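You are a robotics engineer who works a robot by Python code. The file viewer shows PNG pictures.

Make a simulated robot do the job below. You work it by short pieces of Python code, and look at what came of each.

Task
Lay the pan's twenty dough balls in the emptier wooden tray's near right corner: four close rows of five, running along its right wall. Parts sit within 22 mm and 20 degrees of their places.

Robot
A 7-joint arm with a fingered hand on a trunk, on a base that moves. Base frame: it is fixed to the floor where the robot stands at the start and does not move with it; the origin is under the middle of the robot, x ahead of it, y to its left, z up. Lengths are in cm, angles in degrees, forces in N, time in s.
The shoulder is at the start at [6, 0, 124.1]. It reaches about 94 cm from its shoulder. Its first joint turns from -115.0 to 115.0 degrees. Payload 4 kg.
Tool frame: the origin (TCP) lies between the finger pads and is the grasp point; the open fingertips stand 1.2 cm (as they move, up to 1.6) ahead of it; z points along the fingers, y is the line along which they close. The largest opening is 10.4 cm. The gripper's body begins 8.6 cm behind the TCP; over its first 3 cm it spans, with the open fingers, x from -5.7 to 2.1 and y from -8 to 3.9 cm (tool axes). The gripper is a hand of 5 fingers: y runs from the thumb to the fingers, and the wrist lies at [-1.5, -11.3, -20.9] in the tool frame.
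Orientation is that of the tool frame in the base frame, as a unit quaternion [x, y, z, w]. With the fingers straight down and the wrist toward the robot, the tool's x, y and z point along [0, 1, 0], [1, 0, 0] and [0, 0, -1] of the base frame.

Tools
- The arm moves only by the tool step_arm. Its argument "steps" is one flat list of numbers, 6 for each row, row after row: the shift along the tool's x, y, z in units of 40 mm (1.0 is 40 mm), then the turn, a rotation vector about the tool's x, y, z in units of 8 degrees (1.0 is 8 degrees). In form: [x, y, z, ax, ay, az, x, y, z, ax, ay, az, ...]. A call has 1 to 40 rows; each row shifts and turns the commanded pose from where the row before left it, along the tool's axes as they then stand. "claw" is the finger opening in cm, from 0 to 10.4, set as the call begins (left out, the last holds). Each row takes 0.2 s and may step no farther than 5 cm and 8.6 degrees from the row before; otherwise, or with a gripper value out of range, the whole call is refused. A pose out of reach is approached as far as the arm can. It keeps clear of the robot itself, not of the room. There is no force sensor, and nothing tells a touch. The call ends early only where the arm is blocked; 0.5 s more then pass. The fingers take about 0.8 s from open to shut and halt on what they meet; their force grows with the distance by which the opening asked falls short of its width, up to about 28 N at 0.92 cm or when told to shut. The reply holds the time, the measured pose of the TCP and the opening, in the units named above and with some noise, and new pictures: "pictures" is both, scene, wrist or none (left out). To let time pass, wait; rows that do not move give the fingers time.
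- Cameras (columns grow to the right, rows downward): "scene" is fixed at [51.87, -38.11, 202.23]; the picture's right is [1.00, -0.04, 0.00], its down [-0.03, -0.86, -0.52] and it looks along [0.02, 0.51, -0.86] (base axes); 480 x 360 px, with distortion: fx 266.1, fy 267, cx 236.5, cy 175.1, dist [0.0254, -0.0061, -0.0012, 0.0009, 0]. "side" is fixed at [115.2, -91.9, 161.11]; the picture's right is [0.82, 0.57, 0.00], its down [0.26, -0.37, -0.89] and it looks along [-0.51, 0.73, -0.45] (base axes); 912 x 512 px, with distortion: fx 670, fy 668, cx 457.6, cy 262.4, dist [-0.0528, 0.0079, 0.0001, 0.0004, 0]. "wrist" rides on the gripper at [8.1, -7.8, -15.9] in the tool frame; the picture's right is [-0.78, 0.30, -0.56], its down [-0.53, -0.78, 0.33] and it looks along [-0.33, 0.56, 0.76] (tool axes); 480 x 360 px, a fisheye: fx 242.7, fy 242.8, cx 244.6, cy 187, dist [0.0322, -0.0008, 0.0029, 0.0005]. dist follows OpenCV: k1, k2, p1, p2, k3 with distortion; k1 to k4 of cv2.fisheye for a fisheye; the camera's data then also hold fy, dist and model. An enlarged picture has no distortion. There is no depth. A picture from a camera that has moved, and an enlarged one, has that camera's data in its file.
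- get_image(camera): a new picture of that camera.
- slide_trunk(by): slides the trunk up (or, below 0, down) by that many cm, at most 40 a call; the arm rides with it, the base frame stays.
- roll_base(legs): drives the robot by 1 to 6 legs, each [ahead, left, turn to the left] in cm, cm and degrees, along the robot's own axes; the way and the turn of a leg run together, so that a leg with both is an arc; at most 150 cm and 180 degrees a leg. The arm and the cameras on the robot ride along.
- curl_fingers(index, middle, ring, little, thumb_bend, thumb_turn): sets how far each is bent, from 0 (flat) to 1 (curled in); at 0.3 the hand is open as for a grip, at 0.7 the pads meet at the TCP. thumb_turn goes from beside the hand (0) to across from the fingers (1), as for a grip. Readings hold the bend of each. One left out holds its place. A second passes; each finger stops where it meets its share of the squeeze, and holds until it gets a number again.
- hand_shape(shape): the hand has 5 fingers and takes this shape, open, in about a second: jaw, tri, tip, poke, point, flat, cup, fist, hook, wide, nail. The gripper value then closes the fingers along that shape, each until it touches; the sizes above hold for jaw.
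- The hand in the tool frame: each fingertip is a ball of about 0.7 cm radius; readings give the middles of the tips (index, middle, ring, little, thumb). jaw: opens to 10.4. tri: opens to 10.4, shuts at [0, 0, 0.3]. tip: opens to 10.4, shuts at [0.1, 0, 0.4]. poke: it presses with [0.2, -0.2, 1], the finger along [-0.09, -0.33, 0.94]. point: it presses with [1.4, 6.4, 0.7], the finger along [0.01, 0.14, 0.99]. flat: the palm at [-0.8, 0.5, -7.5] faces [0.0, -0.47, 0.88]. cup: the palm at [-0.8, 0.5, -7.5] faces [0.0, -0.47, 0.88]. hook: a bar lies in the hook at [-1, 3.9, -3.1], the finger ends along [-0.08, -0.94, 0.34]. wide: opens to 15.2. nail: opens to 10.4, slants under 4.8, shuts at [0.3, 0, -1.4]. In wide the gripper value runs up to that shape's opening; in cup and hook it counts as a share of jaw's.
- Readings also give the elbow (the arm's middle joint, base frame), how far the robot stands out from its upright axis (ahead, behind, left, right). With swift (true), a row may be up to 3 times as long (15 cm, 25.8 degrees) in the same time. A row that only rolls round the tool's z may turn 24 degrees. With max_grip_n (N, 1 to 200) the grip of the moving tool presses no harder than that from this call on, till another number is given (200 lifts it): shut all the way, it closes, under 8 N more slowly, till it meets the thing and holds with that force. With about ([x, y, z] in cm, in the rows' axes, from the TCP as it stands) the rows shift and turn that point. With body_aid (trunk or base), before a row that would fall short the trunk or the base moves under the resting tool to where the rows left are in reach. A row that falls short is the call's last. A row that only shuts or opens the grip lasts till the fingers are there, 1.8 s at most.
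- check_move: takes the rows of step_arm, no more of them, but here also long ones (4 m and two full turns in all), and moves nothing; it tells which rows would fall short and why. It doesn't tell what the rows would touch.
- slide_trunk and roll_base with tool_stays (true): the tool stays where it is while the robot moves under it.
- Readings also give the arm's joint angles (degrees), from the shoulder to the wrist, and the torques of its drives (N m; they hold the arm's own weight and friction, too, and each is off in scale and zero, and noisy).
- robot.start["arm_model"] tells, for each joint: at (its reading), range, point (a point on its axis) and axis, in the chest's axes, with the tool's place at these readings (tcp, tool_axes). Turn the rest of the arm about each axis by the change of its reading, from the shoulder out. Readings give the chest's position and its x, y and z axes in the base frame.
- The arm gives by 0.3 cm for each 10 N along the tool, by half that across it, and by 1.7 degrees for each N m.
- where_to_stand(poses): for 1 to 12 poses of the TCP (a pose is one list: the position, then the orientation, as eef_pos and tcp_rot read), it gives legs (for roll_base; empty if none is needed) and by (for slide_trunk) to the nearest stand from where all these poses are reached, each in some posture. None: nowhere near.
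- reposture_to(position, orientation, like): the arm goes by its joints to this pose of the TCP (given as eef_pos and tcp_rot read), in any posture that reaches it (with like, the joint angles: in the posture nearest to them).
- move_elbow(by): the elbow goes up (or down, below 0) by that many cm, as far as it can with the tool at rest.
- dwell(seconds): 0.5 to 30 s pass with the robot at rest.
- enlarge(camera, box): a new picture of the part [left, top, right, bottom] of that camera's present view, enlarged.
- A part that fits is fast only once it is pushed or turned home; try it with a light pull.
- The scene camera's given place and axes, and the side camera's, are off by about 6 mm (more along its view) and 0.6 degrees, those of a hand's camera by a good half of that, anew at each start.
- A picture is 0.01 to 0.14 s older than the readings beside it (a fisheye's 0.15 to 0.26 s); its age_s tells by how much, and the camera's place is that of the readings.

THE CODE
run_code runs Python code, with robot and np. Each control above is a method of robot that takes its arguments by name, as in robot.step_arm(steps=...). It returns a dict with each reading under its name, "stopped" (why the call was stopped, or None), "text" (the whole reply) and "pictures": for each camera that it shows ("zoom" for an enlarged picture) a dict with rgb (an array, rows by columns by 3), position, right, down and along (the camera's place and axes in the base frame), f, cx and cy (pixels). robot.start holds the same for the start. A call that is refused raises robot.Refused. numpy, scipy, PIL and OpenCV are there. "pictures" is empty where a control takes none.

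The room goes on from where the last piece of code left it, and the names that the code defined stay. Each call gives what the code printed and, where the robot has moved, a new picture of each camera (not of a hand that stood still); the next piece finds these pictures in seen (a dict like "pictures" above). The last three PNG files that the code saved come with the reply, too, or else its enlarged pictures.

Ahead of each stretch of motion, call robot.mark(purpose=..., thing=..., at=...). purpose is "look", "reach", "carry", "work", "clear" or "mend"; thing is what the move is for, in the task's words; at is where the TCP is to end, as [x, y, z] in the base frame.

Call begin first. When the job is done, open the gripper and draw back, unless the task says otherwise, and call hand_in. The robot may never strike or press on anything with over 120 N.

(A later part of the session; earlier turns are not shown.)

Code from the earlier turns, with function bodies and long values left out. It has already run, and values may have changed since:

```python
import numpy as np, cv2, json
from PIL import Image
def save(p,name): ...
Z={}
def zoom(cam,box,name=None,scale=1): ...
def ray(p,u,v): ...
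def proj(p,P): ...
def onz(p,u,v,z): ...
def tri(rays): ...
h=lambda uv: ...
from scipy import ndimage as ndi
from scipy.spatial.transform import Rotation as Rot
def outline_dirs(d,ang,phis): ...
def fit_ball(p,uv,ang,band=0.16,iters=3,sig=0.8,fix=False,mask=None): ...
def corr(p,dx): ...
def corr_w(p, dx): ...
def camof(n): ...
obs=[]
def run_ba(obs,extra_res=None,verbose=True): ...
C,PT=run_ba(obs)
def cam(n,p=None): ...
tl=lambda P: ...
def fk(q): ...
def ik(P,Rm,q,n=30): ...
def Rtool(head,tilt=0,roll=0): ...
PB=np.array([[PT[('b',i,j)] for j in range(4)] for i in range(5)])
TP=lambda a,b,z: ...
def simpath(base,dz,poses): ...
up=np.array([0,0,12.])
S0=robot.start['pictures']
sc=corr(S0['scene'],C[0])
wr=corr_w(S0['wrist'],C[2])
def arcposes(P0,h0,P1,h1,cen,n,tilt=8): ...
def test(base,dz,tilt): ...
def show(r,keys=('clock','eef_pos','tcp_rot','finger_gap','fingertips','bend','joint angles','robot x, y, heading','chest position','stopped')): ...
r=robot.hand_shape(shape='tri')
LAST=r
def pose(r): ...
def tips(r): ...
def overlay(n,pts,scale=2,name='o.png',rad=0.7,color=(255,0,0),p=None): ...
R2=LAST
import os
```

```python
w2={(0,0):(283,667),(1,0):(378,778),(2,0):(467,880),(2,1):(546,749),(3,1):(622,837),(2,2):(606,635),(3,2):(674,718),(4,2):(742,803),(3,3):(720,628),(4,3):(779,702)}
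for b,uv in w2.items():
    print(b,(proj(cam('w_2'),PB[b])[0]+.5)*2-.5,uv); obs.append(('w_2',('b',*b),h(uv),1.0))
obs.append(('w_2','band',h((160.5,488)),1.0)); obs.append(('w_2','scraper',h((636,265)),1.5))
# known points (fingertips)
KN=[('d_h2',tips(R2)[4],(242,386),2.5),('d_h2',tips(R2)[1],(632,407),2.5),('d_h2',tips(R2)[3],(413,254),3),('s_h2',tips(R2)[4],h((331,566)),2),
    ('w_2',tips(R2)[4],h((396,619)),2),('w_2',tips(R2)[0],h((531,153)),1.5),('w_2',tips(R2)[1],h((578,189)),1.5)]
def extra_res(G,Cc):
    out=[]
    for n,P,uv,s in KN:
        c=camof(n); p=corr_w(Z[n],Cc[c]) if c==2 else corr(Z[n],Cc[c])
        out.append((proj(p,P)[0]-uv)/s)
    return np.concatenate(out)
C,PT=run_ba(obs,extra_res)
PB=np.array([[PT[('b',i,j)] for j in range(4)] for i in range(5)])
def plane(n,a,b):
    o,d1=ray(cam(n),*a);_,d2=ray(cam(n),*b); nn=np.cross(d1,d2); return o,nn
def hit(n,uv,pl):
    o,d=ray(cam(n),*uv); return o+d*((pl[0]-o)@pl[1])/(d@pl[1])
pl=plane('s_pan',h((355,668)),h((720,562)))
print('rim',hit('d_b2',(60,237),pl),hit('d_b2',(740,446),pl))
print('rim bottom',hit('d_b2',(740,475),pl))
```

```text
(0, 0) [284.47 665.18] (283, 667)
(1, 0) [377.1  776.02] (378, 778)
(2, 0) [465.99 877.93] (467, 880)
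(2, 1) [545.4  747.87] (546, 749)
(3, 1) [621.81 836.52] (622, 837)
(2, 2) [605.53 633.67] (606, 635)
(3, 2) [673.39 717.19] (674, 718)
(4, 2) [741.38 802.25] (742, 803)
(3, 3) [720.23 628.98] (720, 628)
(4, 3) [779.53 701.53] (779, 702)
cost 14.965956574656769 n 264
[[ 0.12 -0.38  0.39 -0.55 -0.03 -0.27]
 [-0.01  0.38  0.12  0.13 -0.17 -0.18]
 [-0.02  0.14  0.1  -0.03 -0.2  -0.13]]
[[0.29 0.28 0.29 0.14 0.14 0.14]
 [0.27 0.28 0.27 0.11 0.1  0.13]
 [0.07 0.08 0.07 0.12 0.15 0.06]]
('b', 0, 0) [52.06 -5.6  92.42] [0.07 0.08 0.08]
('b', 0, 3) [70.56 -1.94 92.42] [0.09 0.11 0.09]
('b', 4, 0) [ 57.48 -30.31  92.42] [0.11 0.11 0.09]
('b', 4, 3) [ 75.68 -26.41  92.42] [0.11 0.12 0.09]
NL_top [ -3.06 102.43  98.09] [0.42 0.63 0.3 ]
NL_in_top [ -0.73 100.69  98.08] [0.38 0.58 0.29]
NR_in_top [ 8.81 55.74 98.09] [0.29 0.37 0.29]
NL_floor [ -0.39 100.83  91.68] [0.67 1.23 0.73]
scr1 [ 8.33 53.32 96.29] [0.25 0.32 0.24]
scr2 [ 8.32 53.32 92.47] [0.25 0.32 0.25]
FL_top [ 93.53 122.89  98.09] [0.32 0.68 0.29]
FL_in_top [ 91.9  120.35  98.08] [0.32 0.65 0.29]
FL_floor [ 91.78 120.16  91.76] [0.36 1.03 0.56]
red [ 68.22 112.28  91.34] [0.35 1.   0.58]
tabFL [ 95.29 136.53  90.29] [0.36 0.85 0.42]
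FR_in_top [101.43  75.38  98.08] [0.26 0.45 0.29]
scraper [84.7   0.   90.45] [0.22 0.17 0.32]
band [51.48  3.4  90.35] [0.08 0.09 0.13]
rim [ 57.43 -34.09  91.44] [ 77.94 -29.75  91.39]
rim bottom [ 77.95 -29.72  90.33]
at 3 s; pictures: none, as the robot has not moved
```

```python
O=PT['NR_in_top'].copy(); ex=PT['FL_in_top']-PT['NL_in_top']; ex[2]=0; ex/=np.linalg.norm(ex); ey=np.array([-ex[1],ex[0],0])
print('scales',onz(corr(S0['scene'],C[0]),350,141,110),onz(corr(S0['scene'],C[0]),329,104,110))
def rows_for(poses,start=None):
    P,Rm=pose(LAST) if start is None else start
    out=[]
    for Pn,Rn in poses:
        out+=list(Rm.T@(Pn-P)/4)+list(np.degrees(Rot.from_matrix(Rm.T@Rn).as_rotvec())/8)
        P,Rm=Pn,Rn
    return [round(float(v),5) for v in out]
def resample(Ps,Rs,v0=1.6,v1=0.9,vmax=4.6,acc=1.5,dec=1.1,wmax=7.5):
    Ps=np.array(Ps); RR=Rot.from_matrix(np.array(Rs))
    dl=np.linalg.norm(np.diff(Ps,axis=0),axis=1); da=np.degrees((RR[:-1].inv()*RR[1:]).magnitude())
    ds=np.maximum(np.maximum(dl,da*vmax/wmax),1e-6); S=np.concatenate([[0],np.cumsum(ds)]); L=S[-1]
    for n in range(1,200):
        k=np.arange(n); v=np.minimum(np.minimum(v0+acc*k,v1+dec*(n-1-k)),vmax)
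        if v.sum()>=L: break
    s=np.minimum(np.cumsum(v)*L/v.sum(),L)
    from scipy.spatial.transform import Slerp
    sl=Slerp(S,RR)
    return [(np.array([np.interp(t,S,Ps[:,c]) for c in range(3)]),sl(t).as_matrix()) for t in s]
def line(P1,R1,start=None,**kw):
    P,Rm=pose(LAST) if start is None else start
    return resample([P,P1],[Rm,R1],**kw)
LOG=[]
def go(poses,claw=None,pictures=None,**kw):
    global LAST
    a=dict(steps=rows_for(poses),**kw)
    if claw is not None: a['claw']=claw
    if pictures: a['pictures']=pictures
    r=robot.step_arm(**a); LAST=r; LOG.append(r)
    P,Rm=pose(r); e=P-poses[-1][0]; ea=np.degrees(Rot.from_matrix(Rm@poses[-1][1].T).magnitude())
    print('t',r['clock'],'n',len(poses),'pos',P,'err',e,round(ea,2),'gap',r['finger_gap'],'q',np.round(r['joint angles']),r['stopped'])
    if r['stopped'] or np.linalg.norm(e)>0.8: print(r['text']); raise RuntimeError('move off')
    return r
TILT=6; HP=-33.; HT=57.
robot.mark(purpose='reach',thing='dough ball in the pan',at=[75.7,-26.4,93.9])
LAST=robot.slide_trunk(by=-11); show(LAST)
ps=line(np.array([*PB[4,3,:2],99.5]),Rtool(HP,TILT))
print(robot.check_move(steps=rows_for(ps))['text'])
```

```text
scales [104.23  30.95 110.  ] [ 99.88  53.12 110.  ]
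clock 4.9
eef_pos [53.71, 3.57, 103.69]
tcp_rot [0.468, 0.883, -0.001, 0.0]
finger_gap 10.2
fingertips [[0.8, 5.78, 0.26], [-0.92, 5.9, 0.38], [-2.45, -0.63, -5.47], [-3.65, -0.85, -6.2], [-0.04, -6.0, 0.19]]
bend [0.31, 0.3, 0.95, 0.96, 0.3, 0.97]
joint angles [84.2, 16.2, 27.6, 115.3, 41.4, 37.1, -89.5]
robot x, y, heading [8.06, 8.08, 34.2]
chest position [8.05, 8.03, 113.24]
stopped None
every row is in reach
fingertips at the last pose, as now bent (base frame): [[80.9, -28.9, 98.5], [80.0, -30.3, 98.4], [74.2, -28.4, 104.9], [73.5, -29.4, 105.7], [70.6, -23.1, 99.8]]
at 5 s; pictures: scene, wrist, side
```

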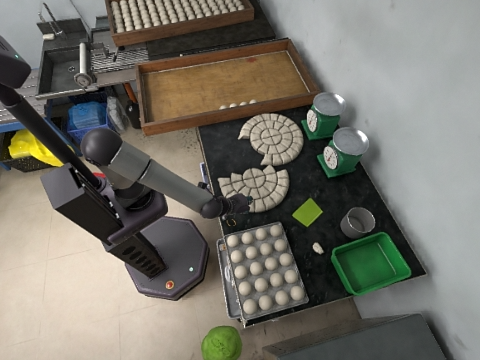

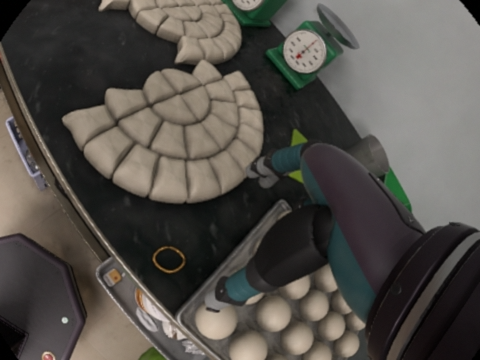

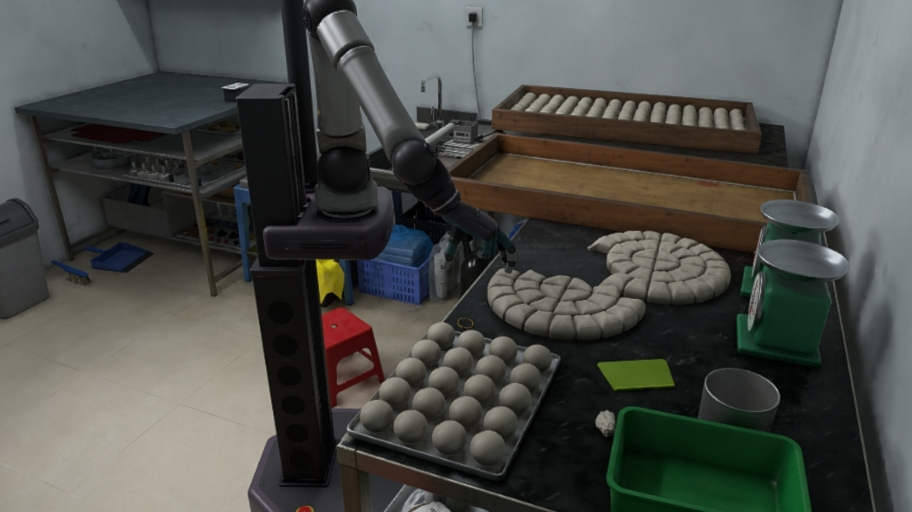

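```python
r=go(ps,claw=6.5); show(r); R3=r
def boxaround(camname,P,w,hh=None):
    p={'scene':corr(S0['scene'],C[0]),'side':corr(S0['side'],C[1])}[camname]
    u,v=proj(p,P)[0]; hh=hh or w*(0.75 if camname=='scene' else 0.5625)
    return [int(u-w/2),int(v-hh/2),int(u+w/2),int(v+hh/2)]
def zq(camname,box,name):
    Z[name]=robot.enlarge(camera=camname,box=box)['pictures']['zoom']; return Z[name]
zq('side',boxaround('side',pose(r)[0],260),'d_3'); zq('wrist',[140,120,360,340],'w_3')
overlay('d_3',tips(r),1,'o1.png'); overlay('w_3',PB[3:,2:].reshape(-1,3),2,'o2.png',rad=2.6)
```

```text
t 8.6 n 12 pos [ 75.35 -26.49  99.38] err [-0.33 -0.08 -0.12] 0.27 gap 6.44 q [ 59.  61. -19.  46.  22.  45.  -8.] None
clock 8.6
eef_pos [75.35, -26.49, 99.38]
tcp_rot [0.878, 0.476, -0.026, -0.048]
finger_gap 6.44
fingertips [[0.85, 4.01, 0.38], [-0.87, 3.93, 0.33], [-2.45, -0.63, -5.47], [-3.65, -0.85, -6.2], [0.02, -4.03, 0.32]]
bend [0.45, 0.45, 0.95, 0.96, 0.46, 0.99]
joint angles [59.1, 60.7, -19.1, 46.1, 21.6, 44.7, -8.2]
robot x, y, heading [8.06, 8.08, 34.2]
chest position [8.09, 8.03, 113.23]
stopped None
at 9 s; pictures: scene, wrist, side, o1.png, o2.png
```

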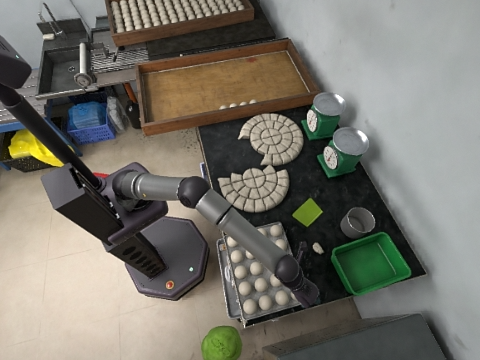

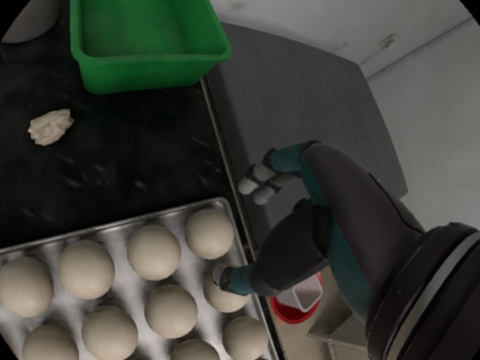

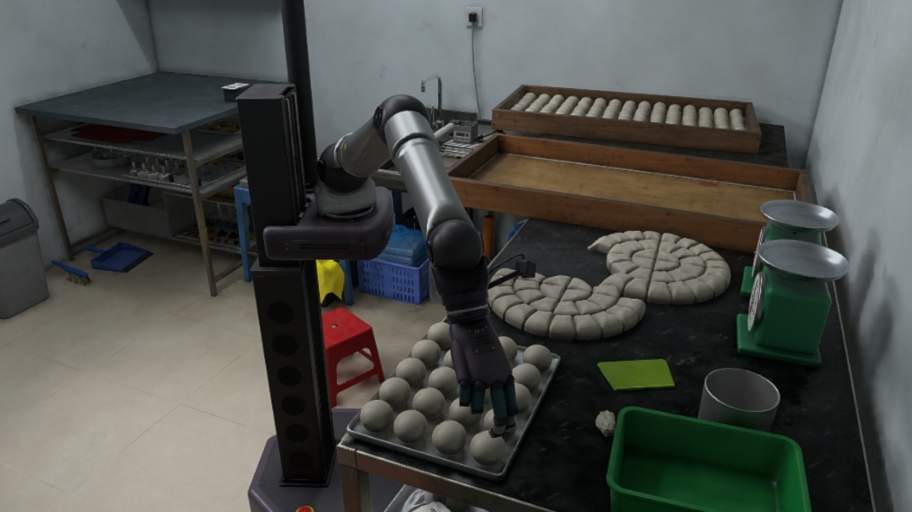

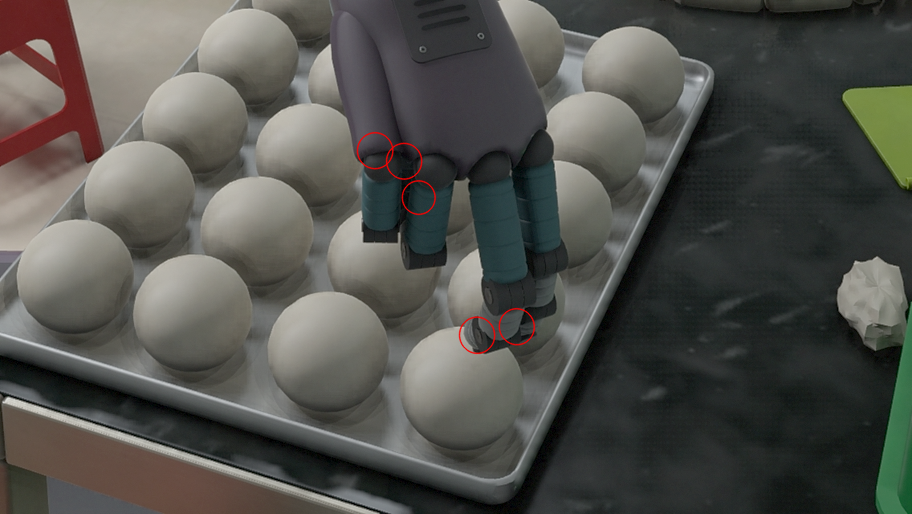

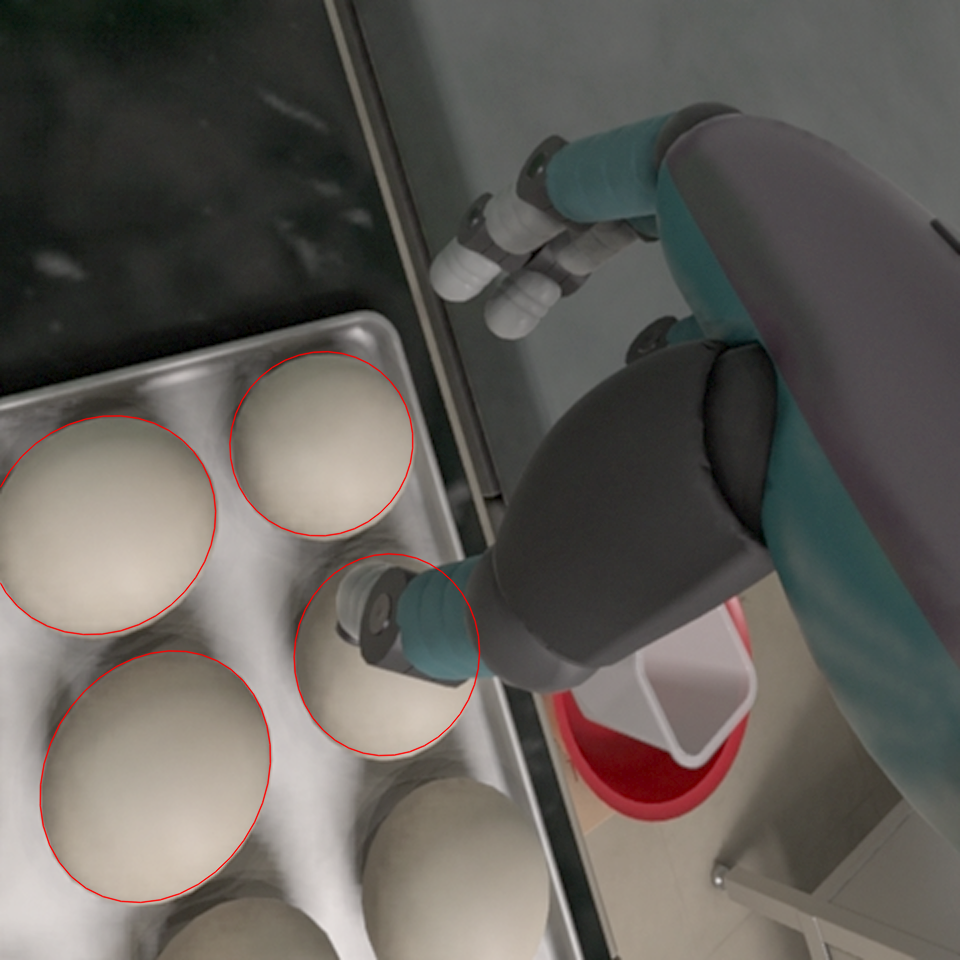

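```python
def totool(r,P):
    p,Rm=pose(r); return Rm.T@(P-p)
def ontoolx(n,r,uv,x):
    o,d=ray(cam(n),*uv); p,Rm=pose(r); o=Rm.T@(o-p); d=Rm.T@d; return o+d*(x-o[0])/d[0]
print('thumb IP hub',ontoolx('w_3',R3,h((380,608)),0.95),'MCP',ontoolx('w_3',R3,h((545,620)),0.0),'tip',ontoolx('w_3',R3,h((376,600)),0))
print('index DIP',ontoolx('w_3',R3,h((477,222)),1.55),'PIP',ontoolx('w_3',R3,h((540,168)),1.7))
BT=np.array([0,0.05,1.0])
def grasp_pose(B,head=HP):
    Rm=Rtool(head,TILT); return B-Rm@BT,Rm
G,Rg=grasp_pose(PB[4,3])
r=go(line(G,Rg,v0=1.5,v1=0.8))
def hold(n=1): return [pose(LAST)]*n
def grip(force=6):
    global LAST
    r=robot.step_arm(steps=[0]*6,claw=0,max_grip_n=force); LAST=r; LOG.append(r)
    print('grip t',r['clock'],'gap',r['finger_gap'],'pos',r['eef_pos'],'tips',r['fingertips'][0],r['fingertips'][1],r['fingertips'][4],r['stopped']); return r
r=grip(); print(r['text']); R4=r
zq('side',boxaround('side',pose(r)[0],200),'d_4'); zq('wrist',[160,120,340,320],'w_4')
overlay('d_4',[PB[4,3]],1,'o1.png',rad=2.6); overlay('w_4',PB[3:,2:].reshape(-1,3),2,'o2.png',rad=2.6)
```

```text
thumb IP hub [ 0.95 -4.45 -1.51] MCP [ 0.   -4.37 -4.96] tip [ 0.   -3.82  0.67]
index DIP [ 1.55  4.63 -0.82] PIP [ 1.7   4.84 -3.3 ]
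t 9.8 n 4 pos [ 75.92 -26.44  93.52] err [ 0.19 -0.    0.1 ] 0.21 gap 6.44 q [ 59.  65. -18.  48.  22.  38.  -9.] None
grip t 11.3 gap 4.31 pos [75.9, -26.44, 93.51] tips [0.88, 2.65, 0.46] [-0.91, 2.83, 0.36] [0.02, -3.04, 0.28] None
clock: 11.3
eef_pos: [75.9, -26.44, 93.51]
tcp_rot: [0.878, 0.476, -0.026, -0.044]
finger_gap: 4.31
shape: tri
bend: [0.55, 0.54, 0.96, 0.97, 0.53, 1.0]
fingertips: [[0.88, 2.65, 0.46], [-0.91, 2.83, 0.36], [-2.49, -0.7, -5.58], [-3.6, -0.71, -6.31], [0.02, -3.04, 0.28]]
joint angles: [59.0, 65.3, -18.0, 47.5, 22.1, 38.1, -8.6]
joint torques: [1.07, -15.37, -1.19, -5.73, 0.22, -0.97, -0.15]
elbow: [41.76, -2.06, 128.18]
joints allow a turn about the tool's z of: [60.0, -50.0]
trunk travel left (down, up): [-71.1, 27.9]
robot x, y, heading: [8.06, 8.08, 34.2]
stands out: [40.9, 27.6, 27.6, 73.4]
chest position: [8.09, 8.04, 113.23]
chest axes: [[0.8276, 0.5613, -0.001], [-0.5613, 0.8276, 0.0014], [0.0017, -0.0006, 1.0]]
at 11 s; pictures: scene, wrist, side, o1.png, o2.png
```

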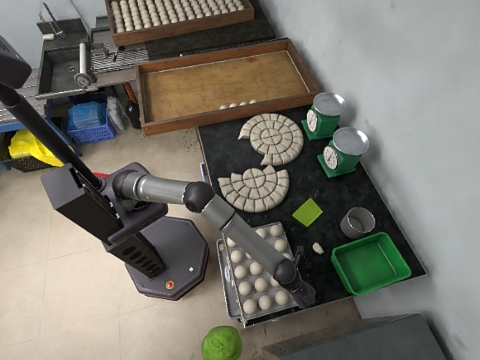

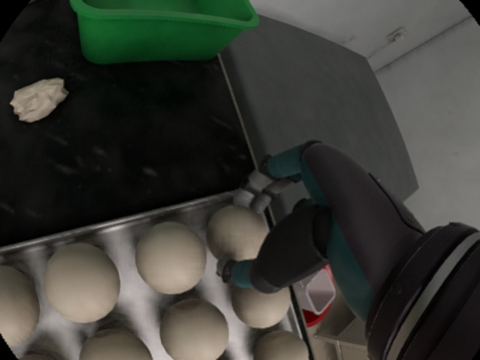

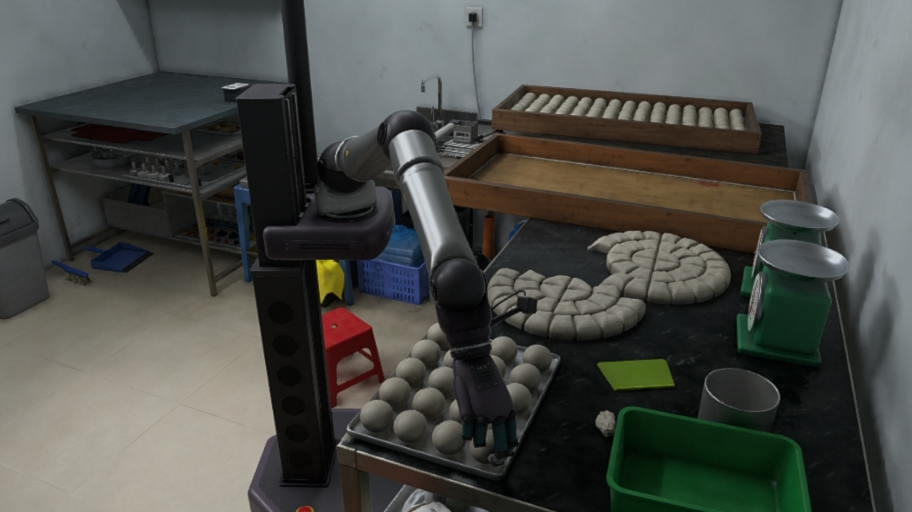

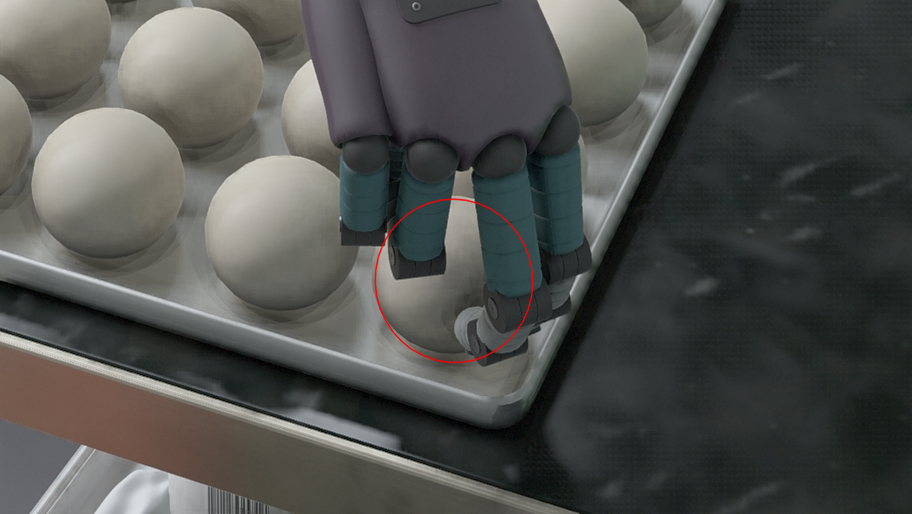

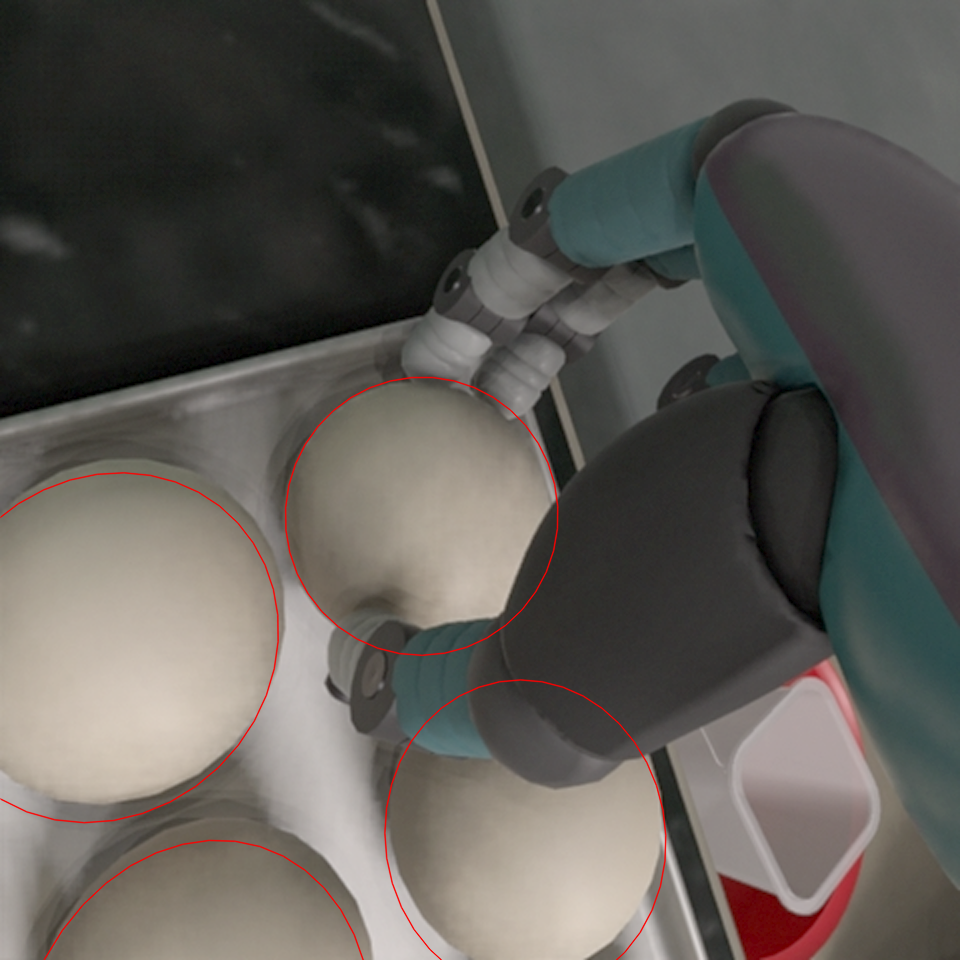

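```python
print('thumb IP hub',ontoolx('w_4',R4,h((372,672)),0.95))
CEN=np.array([8.06+6*np.cos(np.radians(34.2)),8.08+6*np.sin(np.radians(34.2))])
CMD=(G+np.array([0.15,0,0.08]),Rg)
def go(poses,claw=None,pictures=None,gain=0.3,**kw):
    global LAST,CMD
    a=dict(steps=rows_for(poses,CMD),**kw)
    if claw is not None: a['claw']=claw
    if pictures: a['pictures']=pictures
    r=robot.step_arm(**a); LAST=r; LOG.append(r)
    P,Rm=pose(r); e=P-poses[-1][0]; rv=Rot.from_matrix(Rm@poses[-1][1].T).as_rotvec()
    print('t',r['clock'],'n',len(poses),'pos',P,'err',e,np.degrees(rv),'gap',r['finger_gap'],'q',np.round(r['joint angles']),r['stopped'])
    if r['stopped'] or np.linalg.norm(e)>0.8:
        CMD=(P,Rm); print(r['text']); raise RuntimeError('move off')
    CMD=(poses[-1][0]+gain*e,Rot.from_rotvec(gain*rv).as_matrix()@poses[-1][1])
    return r
def headof(Rm): return np.degrees(np.arctan2(Rm[1,0],Rm[0,0]))-90
def transfer(P0,R0_,P1,R1_,zs0,zs1,zc=106.,blend0=12,blend1=10,dip=6,**kw):
    # straight up to zs0, rounded into an arc about the shoulder at height zc, rounded down to zs1, straight down
    a0=np.arctan2(*(P0[:2]-CEN)[::-1]);a1=np.arctan2(*(P1[:2]-CEN)[::-1]);r0=np.linalg.norm(P0[:2]-CEN);r1=np.linalg.norm(P1[:2]-CEN)
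    dip=min(dip,max(0,(r0+r1)/2-48))
    u=np.linspace(0,1,201); a=a0+(a1-a0)*u; rr=r0+(r1-r0)*u-dip*np.sin(np.pi*u)
    XY=CEN+np.stack([rr*np.cos(a),rr*np.sin(a)],1); S=np.concatenate([[0],np.cumsum(np.linalg.norm(np.diff(XY,axis=0),axis=1))]); L=S[-1]
    t=np.linspace(0,1,25)[:,None]; bez=lambda A,B,Cc:(1-t)**2*np.array(A)+2*t*(1-t)*np.array(B)+t**2*np.array(Cc)
    pts=[[0,P0[2]]]+list(bez([0,max(zs0,P0[2])],[0,zc],[blend0,zc]))+[[s,zc] for s in np.linspace(blend0,L-blend1,60)[1:-1]]+list(bez([L-blend1,zc],[L,zc],[L,max(zs1,P1[2])]))+[[L,P1[2]]]
    pts=np.array(pts); rv=Rot.from_matrix(R1_@R0_.T).as_rotvec()
    Ps=[np.array([np.interp(s,S,XY[:,0]),np.interp(s,S,XY[:,1]),z]) for s,z in pts]
    Rs=[Rot.from_rotvec(rv*s/L).as_matrix()@R0_ for s,z in pts]
    return resample(Ps,Rs,**kw)
Th,Rt=grasp_pose(TP(3.7,3.7,102.5),HT)
ps=transfer(*CMD,Th,Rt,98.5,102.5,v0=1.2)
print(len(ps),robot.check_move(steps=rows_for(ps,CMD))['text'])
robot.mark(purpose='carry',thing='dough ball',at=[float(v) for v in TP(3.7,3.7,94.6)])
r=go(ps,max_grip_n=5); R5=r; print(r['fingertips'])
zq('wrist',[60,40,380,360],'w_5'); Image.fromarray(Z['w_5']['rgb']).resize((960,960),Image.BICUBIC).save('o1.png')
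```

```text
thumb IP hub [ 0.95 -3.83 -1.22]
33 every row is in reach
fingertips at the last pose, as now bent (base frame): [[12.4, 62.8, 102.4], [14.0, 62.0, 102.4], [13.7, 58.8, 108.7], [14.7, 58.2, 109.5], [10.1, 57.7, 103.1]]
t 19.3 n 33 pos [ 11.81  60.36 103.  ] err [ 0.12  0.19 -0.5 ] [-0.26 -0.15 -0.04] gap 0.0 q [-74.  21. -13. 106. -28.  32.  60.] None
[[0.83, 0.19, 0.42], [-0.91, 0.17, 0.4], [-2.47, -0.48, -6.39], [-3.77, -0.61, -6.88], [0.0, -0.62, 0.27]]
at 19 s; pictures: scene, wrist, side, o1.png
```

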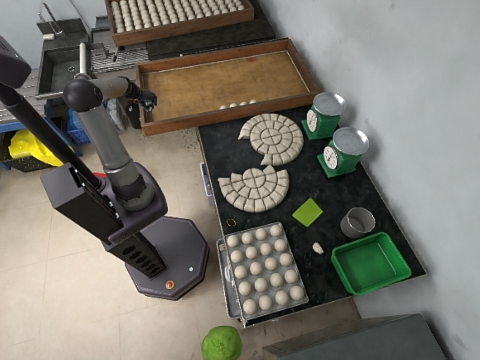

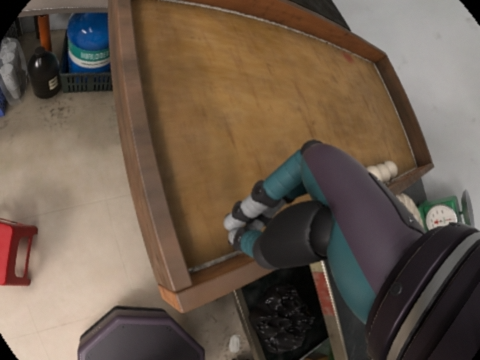

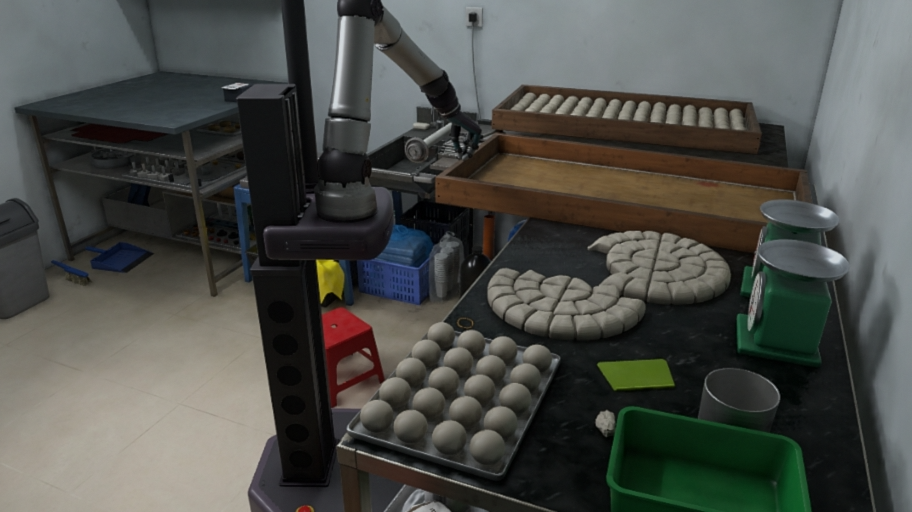

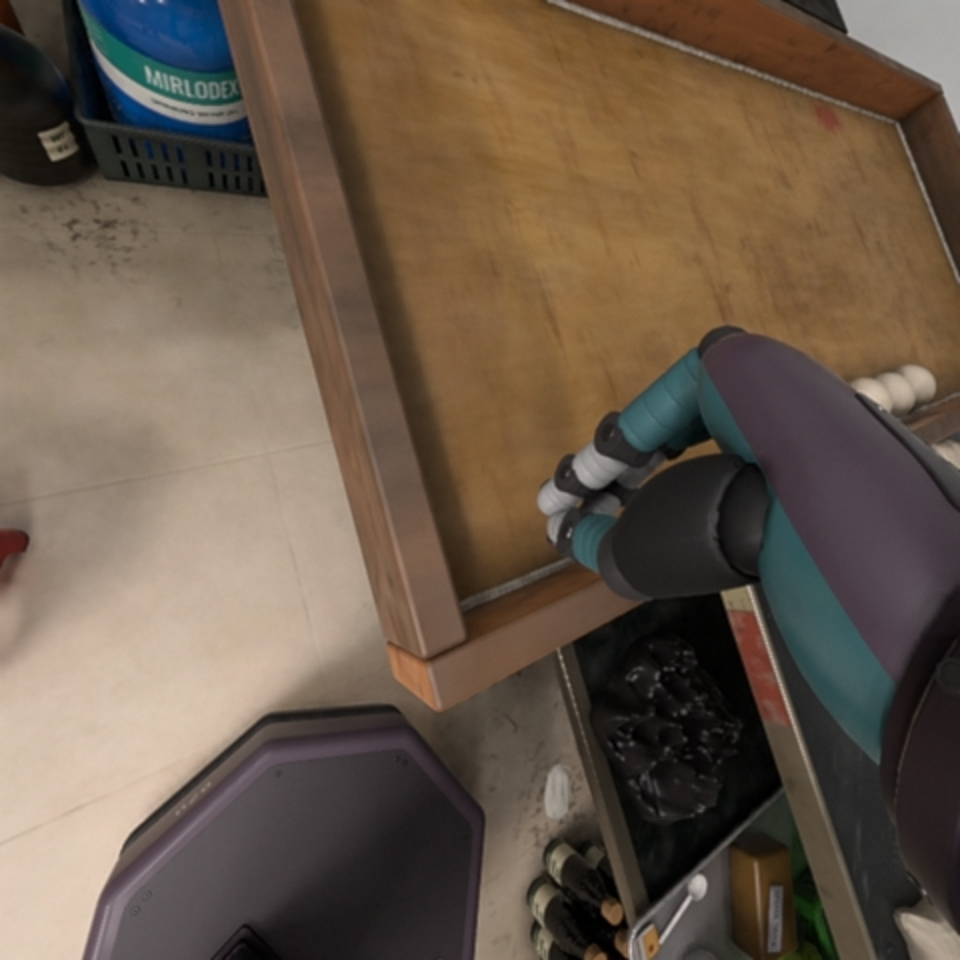

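```python
zq('side',[420,400,550,473],'d_6'); zq('scene',[262,265,322,310],'s_6')
overlay('d_6',PB[3:,2:].reshape(-1,3),1,'o1.png',rad=2.6); overlay('s_6',PB[3:,2:].reshape(-1,3),2,'o2.png',rad=2.6)
zq('wrist',[140,215,280,330],'w_6'); Image.fromarray(Z['w_6']['rgb']).resize((Z['w_6']['rgb'].shape[1]*2,Z['w_6']['rgb'].shape[0]*2),Image.BICUBIC).save('o3.png')
print(LAST['text'])
```

```text
clock: 19.3
eef_pos: [11.81, 60.36, 103.0]
tcp_rot: [0.284, 0.957, -0.052, -0.013]
finger_gap: 0.0
shape: tri
bend: [0.7, 0.71, 1.0, 1.0, 0.7, 1.0]
fingertips: [[0.83, 0.19, 0.42], [-0.91, 0.17, 0.4], [-2.47, -0.48, -6.39], [-3.77, -0.61, -6.88], [0.0, -0.62, 0.27]]
joint angles: [-73.8, 21.1, -13.3, 105.7, -27.6, 32.4, 60.3]
joint torques: [1.32, -7.55, -0.56, -5.27, -0.21, -0.58, -0.19]
elbow: [9.08, 23.44, 145.6]
joints allow a turn about the tool's z of: [140.0, -210.0]
trunk travel left (down, up): [-71.1, 27.9]
robot x, y, heading: [8.06, 8.08, 34.2]
stands out: [38.1, 27.6, 45.1, 27.6]
chest position: [8.0, 8.32, 113.1]
chest axes: [[0.8276, 0.5613, -0.0006], [-0.5613, 0.8276, -0.0018], [-0.0005, 0.0018, 1.0]]
at 19 s; pictures: o1.png, o2.png, o3.png
```

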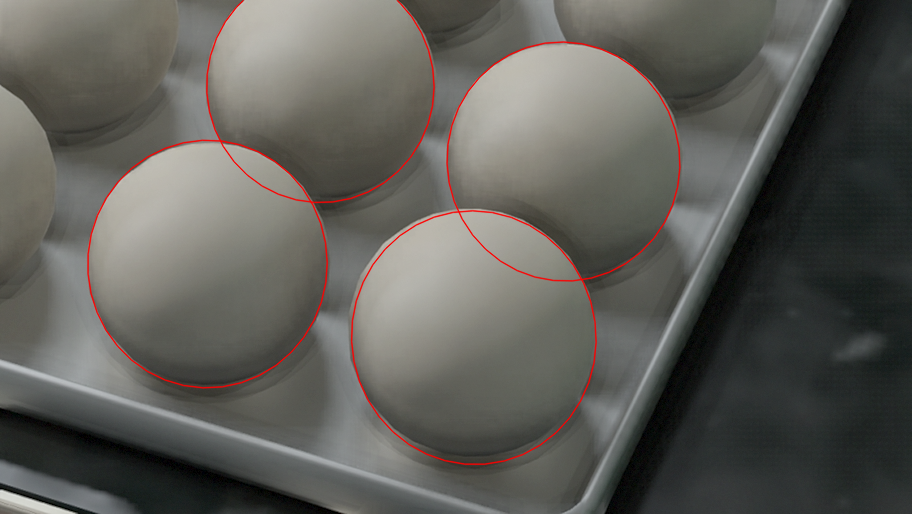

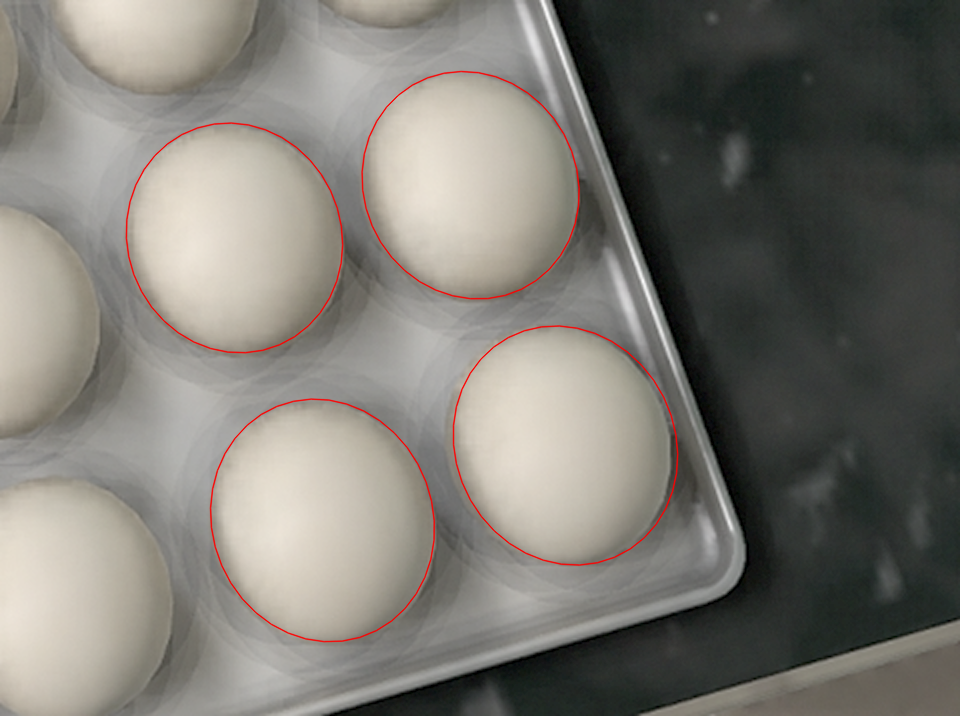

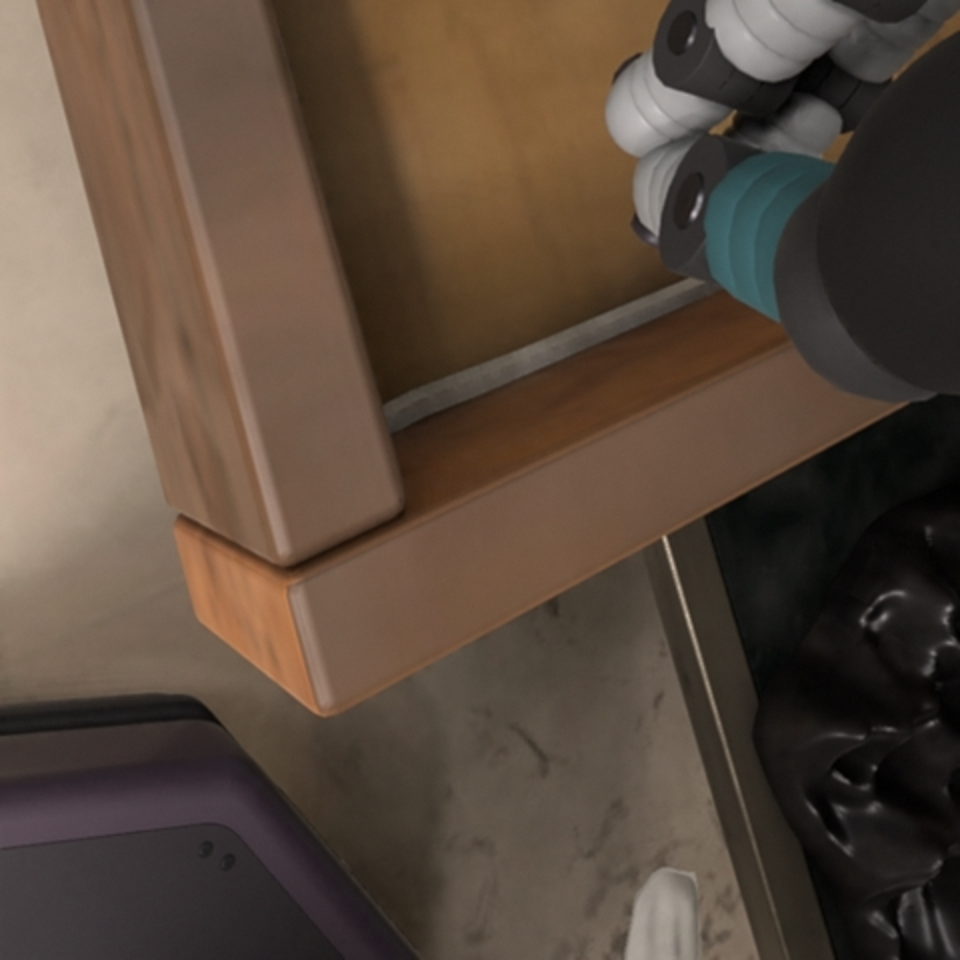

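```python
# where were the neighbours relative to the hand at the grip?
for n,r,bs in (('w_3',R3,[(4,3),(3,3),(3,2)]),('w_4',R4,[(3,3),(4,3)])):
    p=cam(n)
    for b in bs:
        d=np.linalg.norm(PB[b]-p['position'])
        c,ang,E,e=fit_ball(p,proj(p,PB[b])[0],np.arcsin(2.6/d),band=0.14)
        o,dd=ray(p,*c); Pm=o+dd*2.6/np.sin(ang)
        print(n,b,'off(size)',Pm-PB[b],'off(z fixed)',onz(p,*c,92.42)-PB[b],round(e,4))
p=cam('w_6')
for z in (97.8,98.1,98.4): print(z,onz(p,*h((406,513)),z),onz(p,*h((322,716)),z),onz(p,*h((266,0)),z),onz(p,*h((785,345)),z))
print('tri corner',tri([ray(p,*h((406,513))),ray(cam('s_near'),*h((236,540))),ray(cam('d_near'),170,286)]))
def warp(p,z,a0,a1,b0,b1,res=0.15):
    A,Bb=np.meshgrid(np.arange(a0,a1,res),np.arange(b0,b1,res))
    P=O+A[...,None]*ex+Bb[...,None]*ey; P[...,2]=z
    q=proj(p,P.reshape(-1,3)).reshape(*A.shape,2).astype(np.float32)
    return cv2.remap(p['rgb'],q[...,0],q[...,1],cv2.INTER_CUBIC)
def hp(im):
    g=im.astype(np.float32).mean(2); g=ndi.gaussian_filter(g,1.5)-ndi.gaussian_filter(g,8); return g
for z in (91.0,91.5,92.0):
    a=hp(warp(cam('w_5'),z,4,34,9,30)); b=hp(warp(cam('s_near'),z,4,34,9,30))
    m=cv2.matchTemplate(a,b[12:-12,12:-12].copy(),cv2.TM_CCOEFF_NORMED); k=np.unravel_index(m.argmax(),m.shape)
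    print(z,m.max(),(np.array(k[::-1])-12)*0.15)
```

```text
w_3 (4, 3) off(size) [-0.11 -0.03  0.03] off(z fixed) [-0.11 -0.05  0.  ] 0.0058
w_3 (3, 3) off(size) [-0.06 -0.02  0.16] off(z fixed) [-0.06 -0.05  0.01] 0.0035
w_3 (3, 2) off(size) [-0.01  0.02  0.12] off(z fixed) [-0.04 -0.01  0.  ] 0.003
w_4 (3, 3) off(size) [ 0.22 -0.17 -0.07] off(z fixed) [ 0.22 -0.15  0.01] 0.0025
w_4 (4, 3) off(size) [ 0.03 -0.23 -0.62] off(z fixed) [0.02 0.13 0.  ] 0.0105
97.8 [ 8.87 55.77 97.8 ] [ 7.48 53.4  97.8 ] [ 7.25 63.53 97.8 ] [15.9  57.09 97.8 ]
98.1 [ 8.77 55.83 98.1 ] [ 7.39 53.49 98.1 ] [ 7.17 63.47 98.1 ] [15.71 57.12 98.1 ]
98.4 [ 8.67 55.88 98.4 ] [ 7.31 53.58 98.4 ] [ 7.09 63.42 98.4 ] [15.51 57.16 98.4 ]
tri corner (array([ 8.79, 55.8 , 98.06]), [0.02, 0.05, 0.04])
91.0 0.48129103 [ 0.3 -0.3]
91.5 0.50100315 [-0.15  0.  ]
92.0 0.49732536 [-0.6  0.3]
at 19 s; pictures: none, as the robot has not moved
```

```python
O=np.array([8.79,55.8,98.06]); ZB=93.57
PB[4,3,:2]+=[-0.08,0.03]
def pick_pose(B,dz=-0.2,head=HP,tilt=0):
    Rm=Rtool(head,tilt); return B+np.array([0,0,dz])-Rm@np.array([0,0.0,0.35]),Rm
G,Rg=pick_pose(PB[4,3])
robot.mark(purpose='mend',thing='dough ball',at=[float(v) for v in G])
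ps=transfer(*CMD,G,Rg,102.5,97.5,v0=2.5,v1=0.8)
r=go(ps,claw=6.3)
zq('wrist',[160,120,340,320],'w_7'); overlay('w_7',PB[3:,2:].reshape(-1,3),2,'o1.png',rad=2.6)
zq('side',boxaround('side',pose(r)[0],170),'d_7'); overlay('d_7',[PB[4,3]],1,'o2.png',rad=2.6)
print(tips(r))
```

```text
t 27.3 n 33 pos [ 75.64 -26.33  92.56] err [ 0.04  0.05 -0.01] [ 0.16 -0.05  0.23] gap 6.32 q [ 61.  62. -12.  56.  20.  26. -11.] None
[[ 79.36 -27.77  92.22]
 [ 78.43 -29.17  92.17]
 [ 73.67 -28.08  98.03]
 [ 73.03 -28.96  98.72]
 [ 72.32 -24.16  92.31]]
at 27 s; pictures: scene, wrist, side, o1.png, o2.png
```

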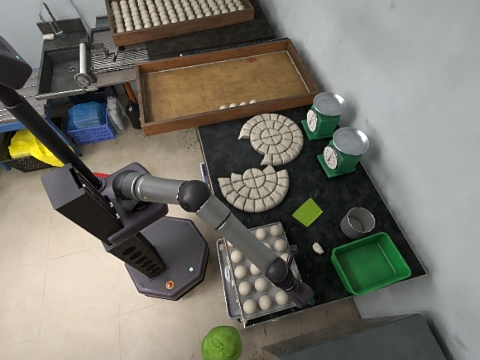

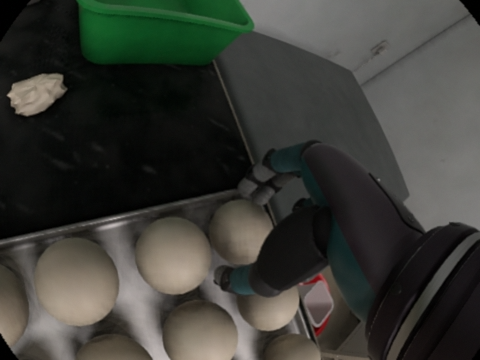

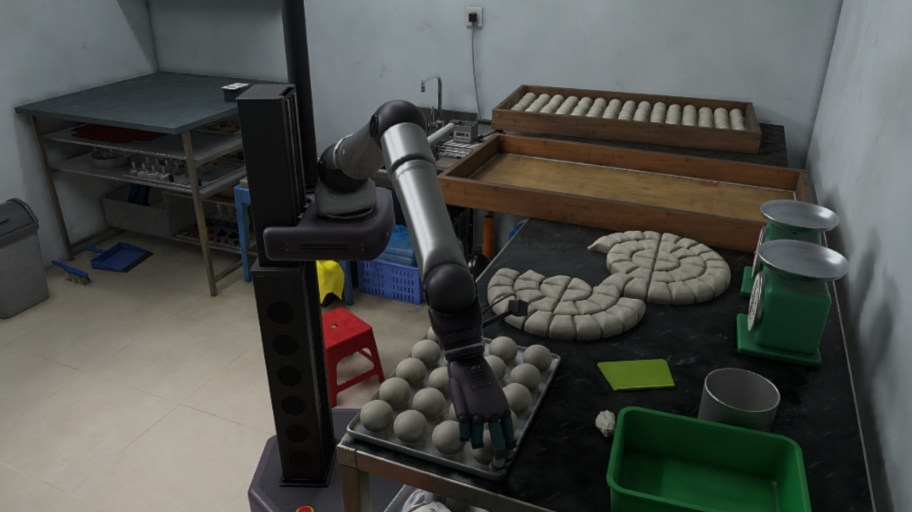

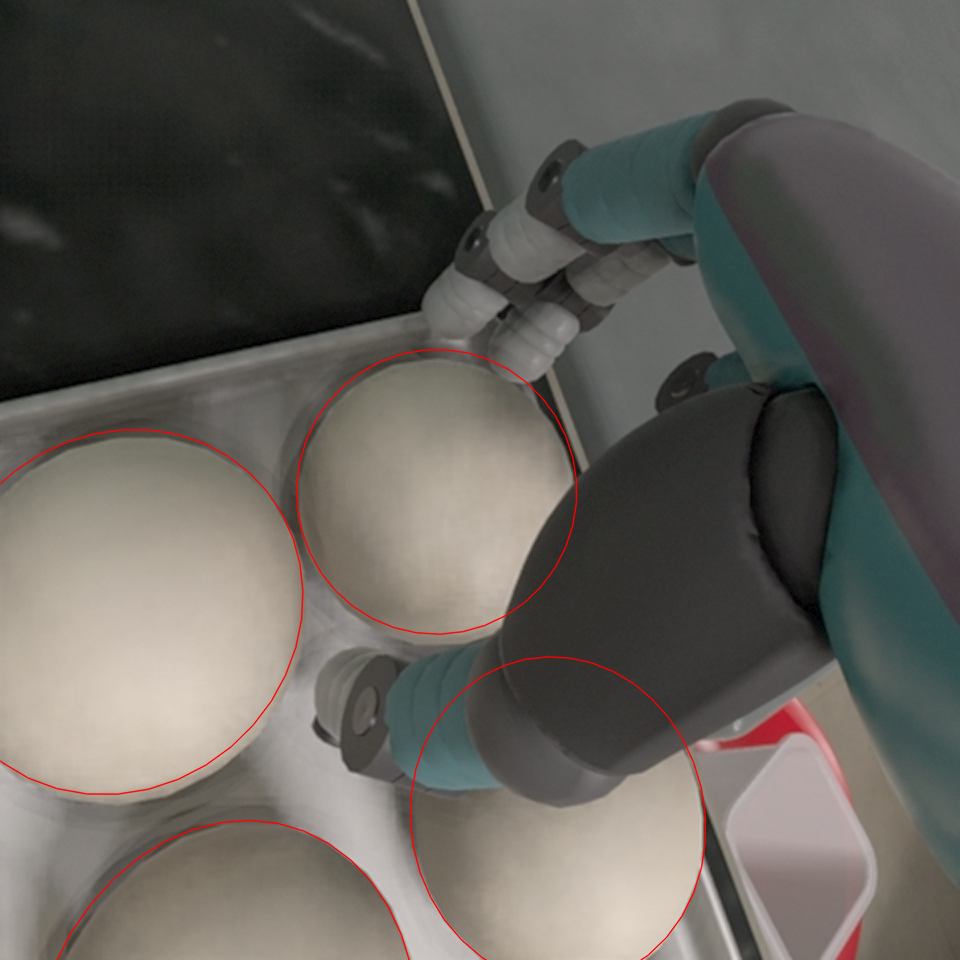

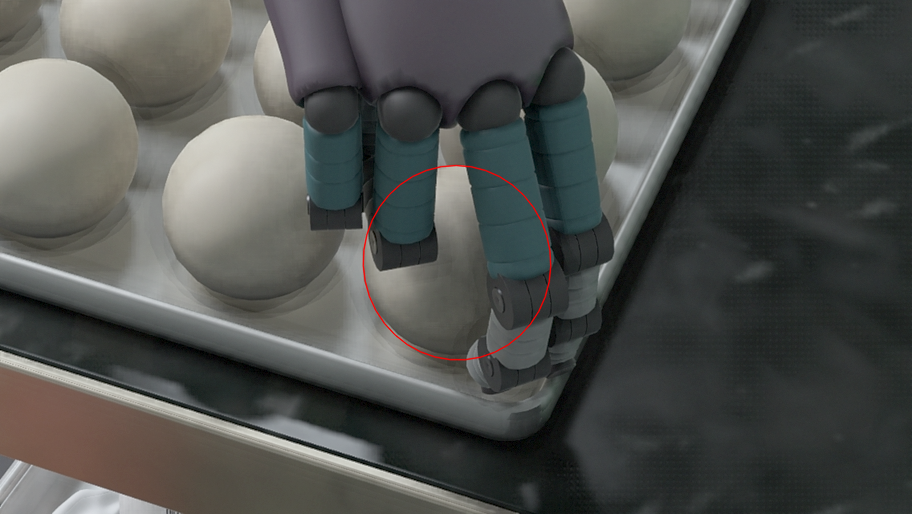

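```python
r=grip(8)
robot.mark(purpose='carry',thing='dough ball',at=[float(v) for v in TP(3.7,3.7,93.8)])
r=go(line(CMD[0]+[0,0,5.5],CMD[1],start=CMD,v0=0.8,acc=0.8,v1=1.5)); print(r['fingertips']); R8=r
zq('wrist',[160,120,340,320],'w_8'); overlay('w_8',[pose(r)[0]+pose(r)[1]@[0,0,0.15]],2,'o1.png',rad=2.6)
zq('side',boxaround('side',pose(r)[0],170),'d_8'); overlay('d_8',[pose(r)[0]+pose(r)[1]@[0,0,0.15]],1,'o2.png',rad=2.6)
```

```text
grip t 28.7 gap 4.35 pos [75.62, -26.32, 92.52] tips [0.88, 2.77, 0.39] [-0.73, 2.88, 0.35] [0.02, -3.01, 0.26] None
t 30.1 n 4 pos [ 75.64 -26.53  97.96] err [ 0.03 -0.17 -0.1 ] [0.05 0.07 0.16] gap 3.96 q [ 59.  58. -16.  55.  22.  32. -11.] None
[[0.82, 2.51, 0.35], [-0.88, 2.61, 0.35], [-2.5, -0.55, -6.51], [-3.77, -0.5, -7.0], [-0.01, -2.75, 0.33]]
at 30 s; pictures: scene, wrist, side, o1.png, o2.png
```

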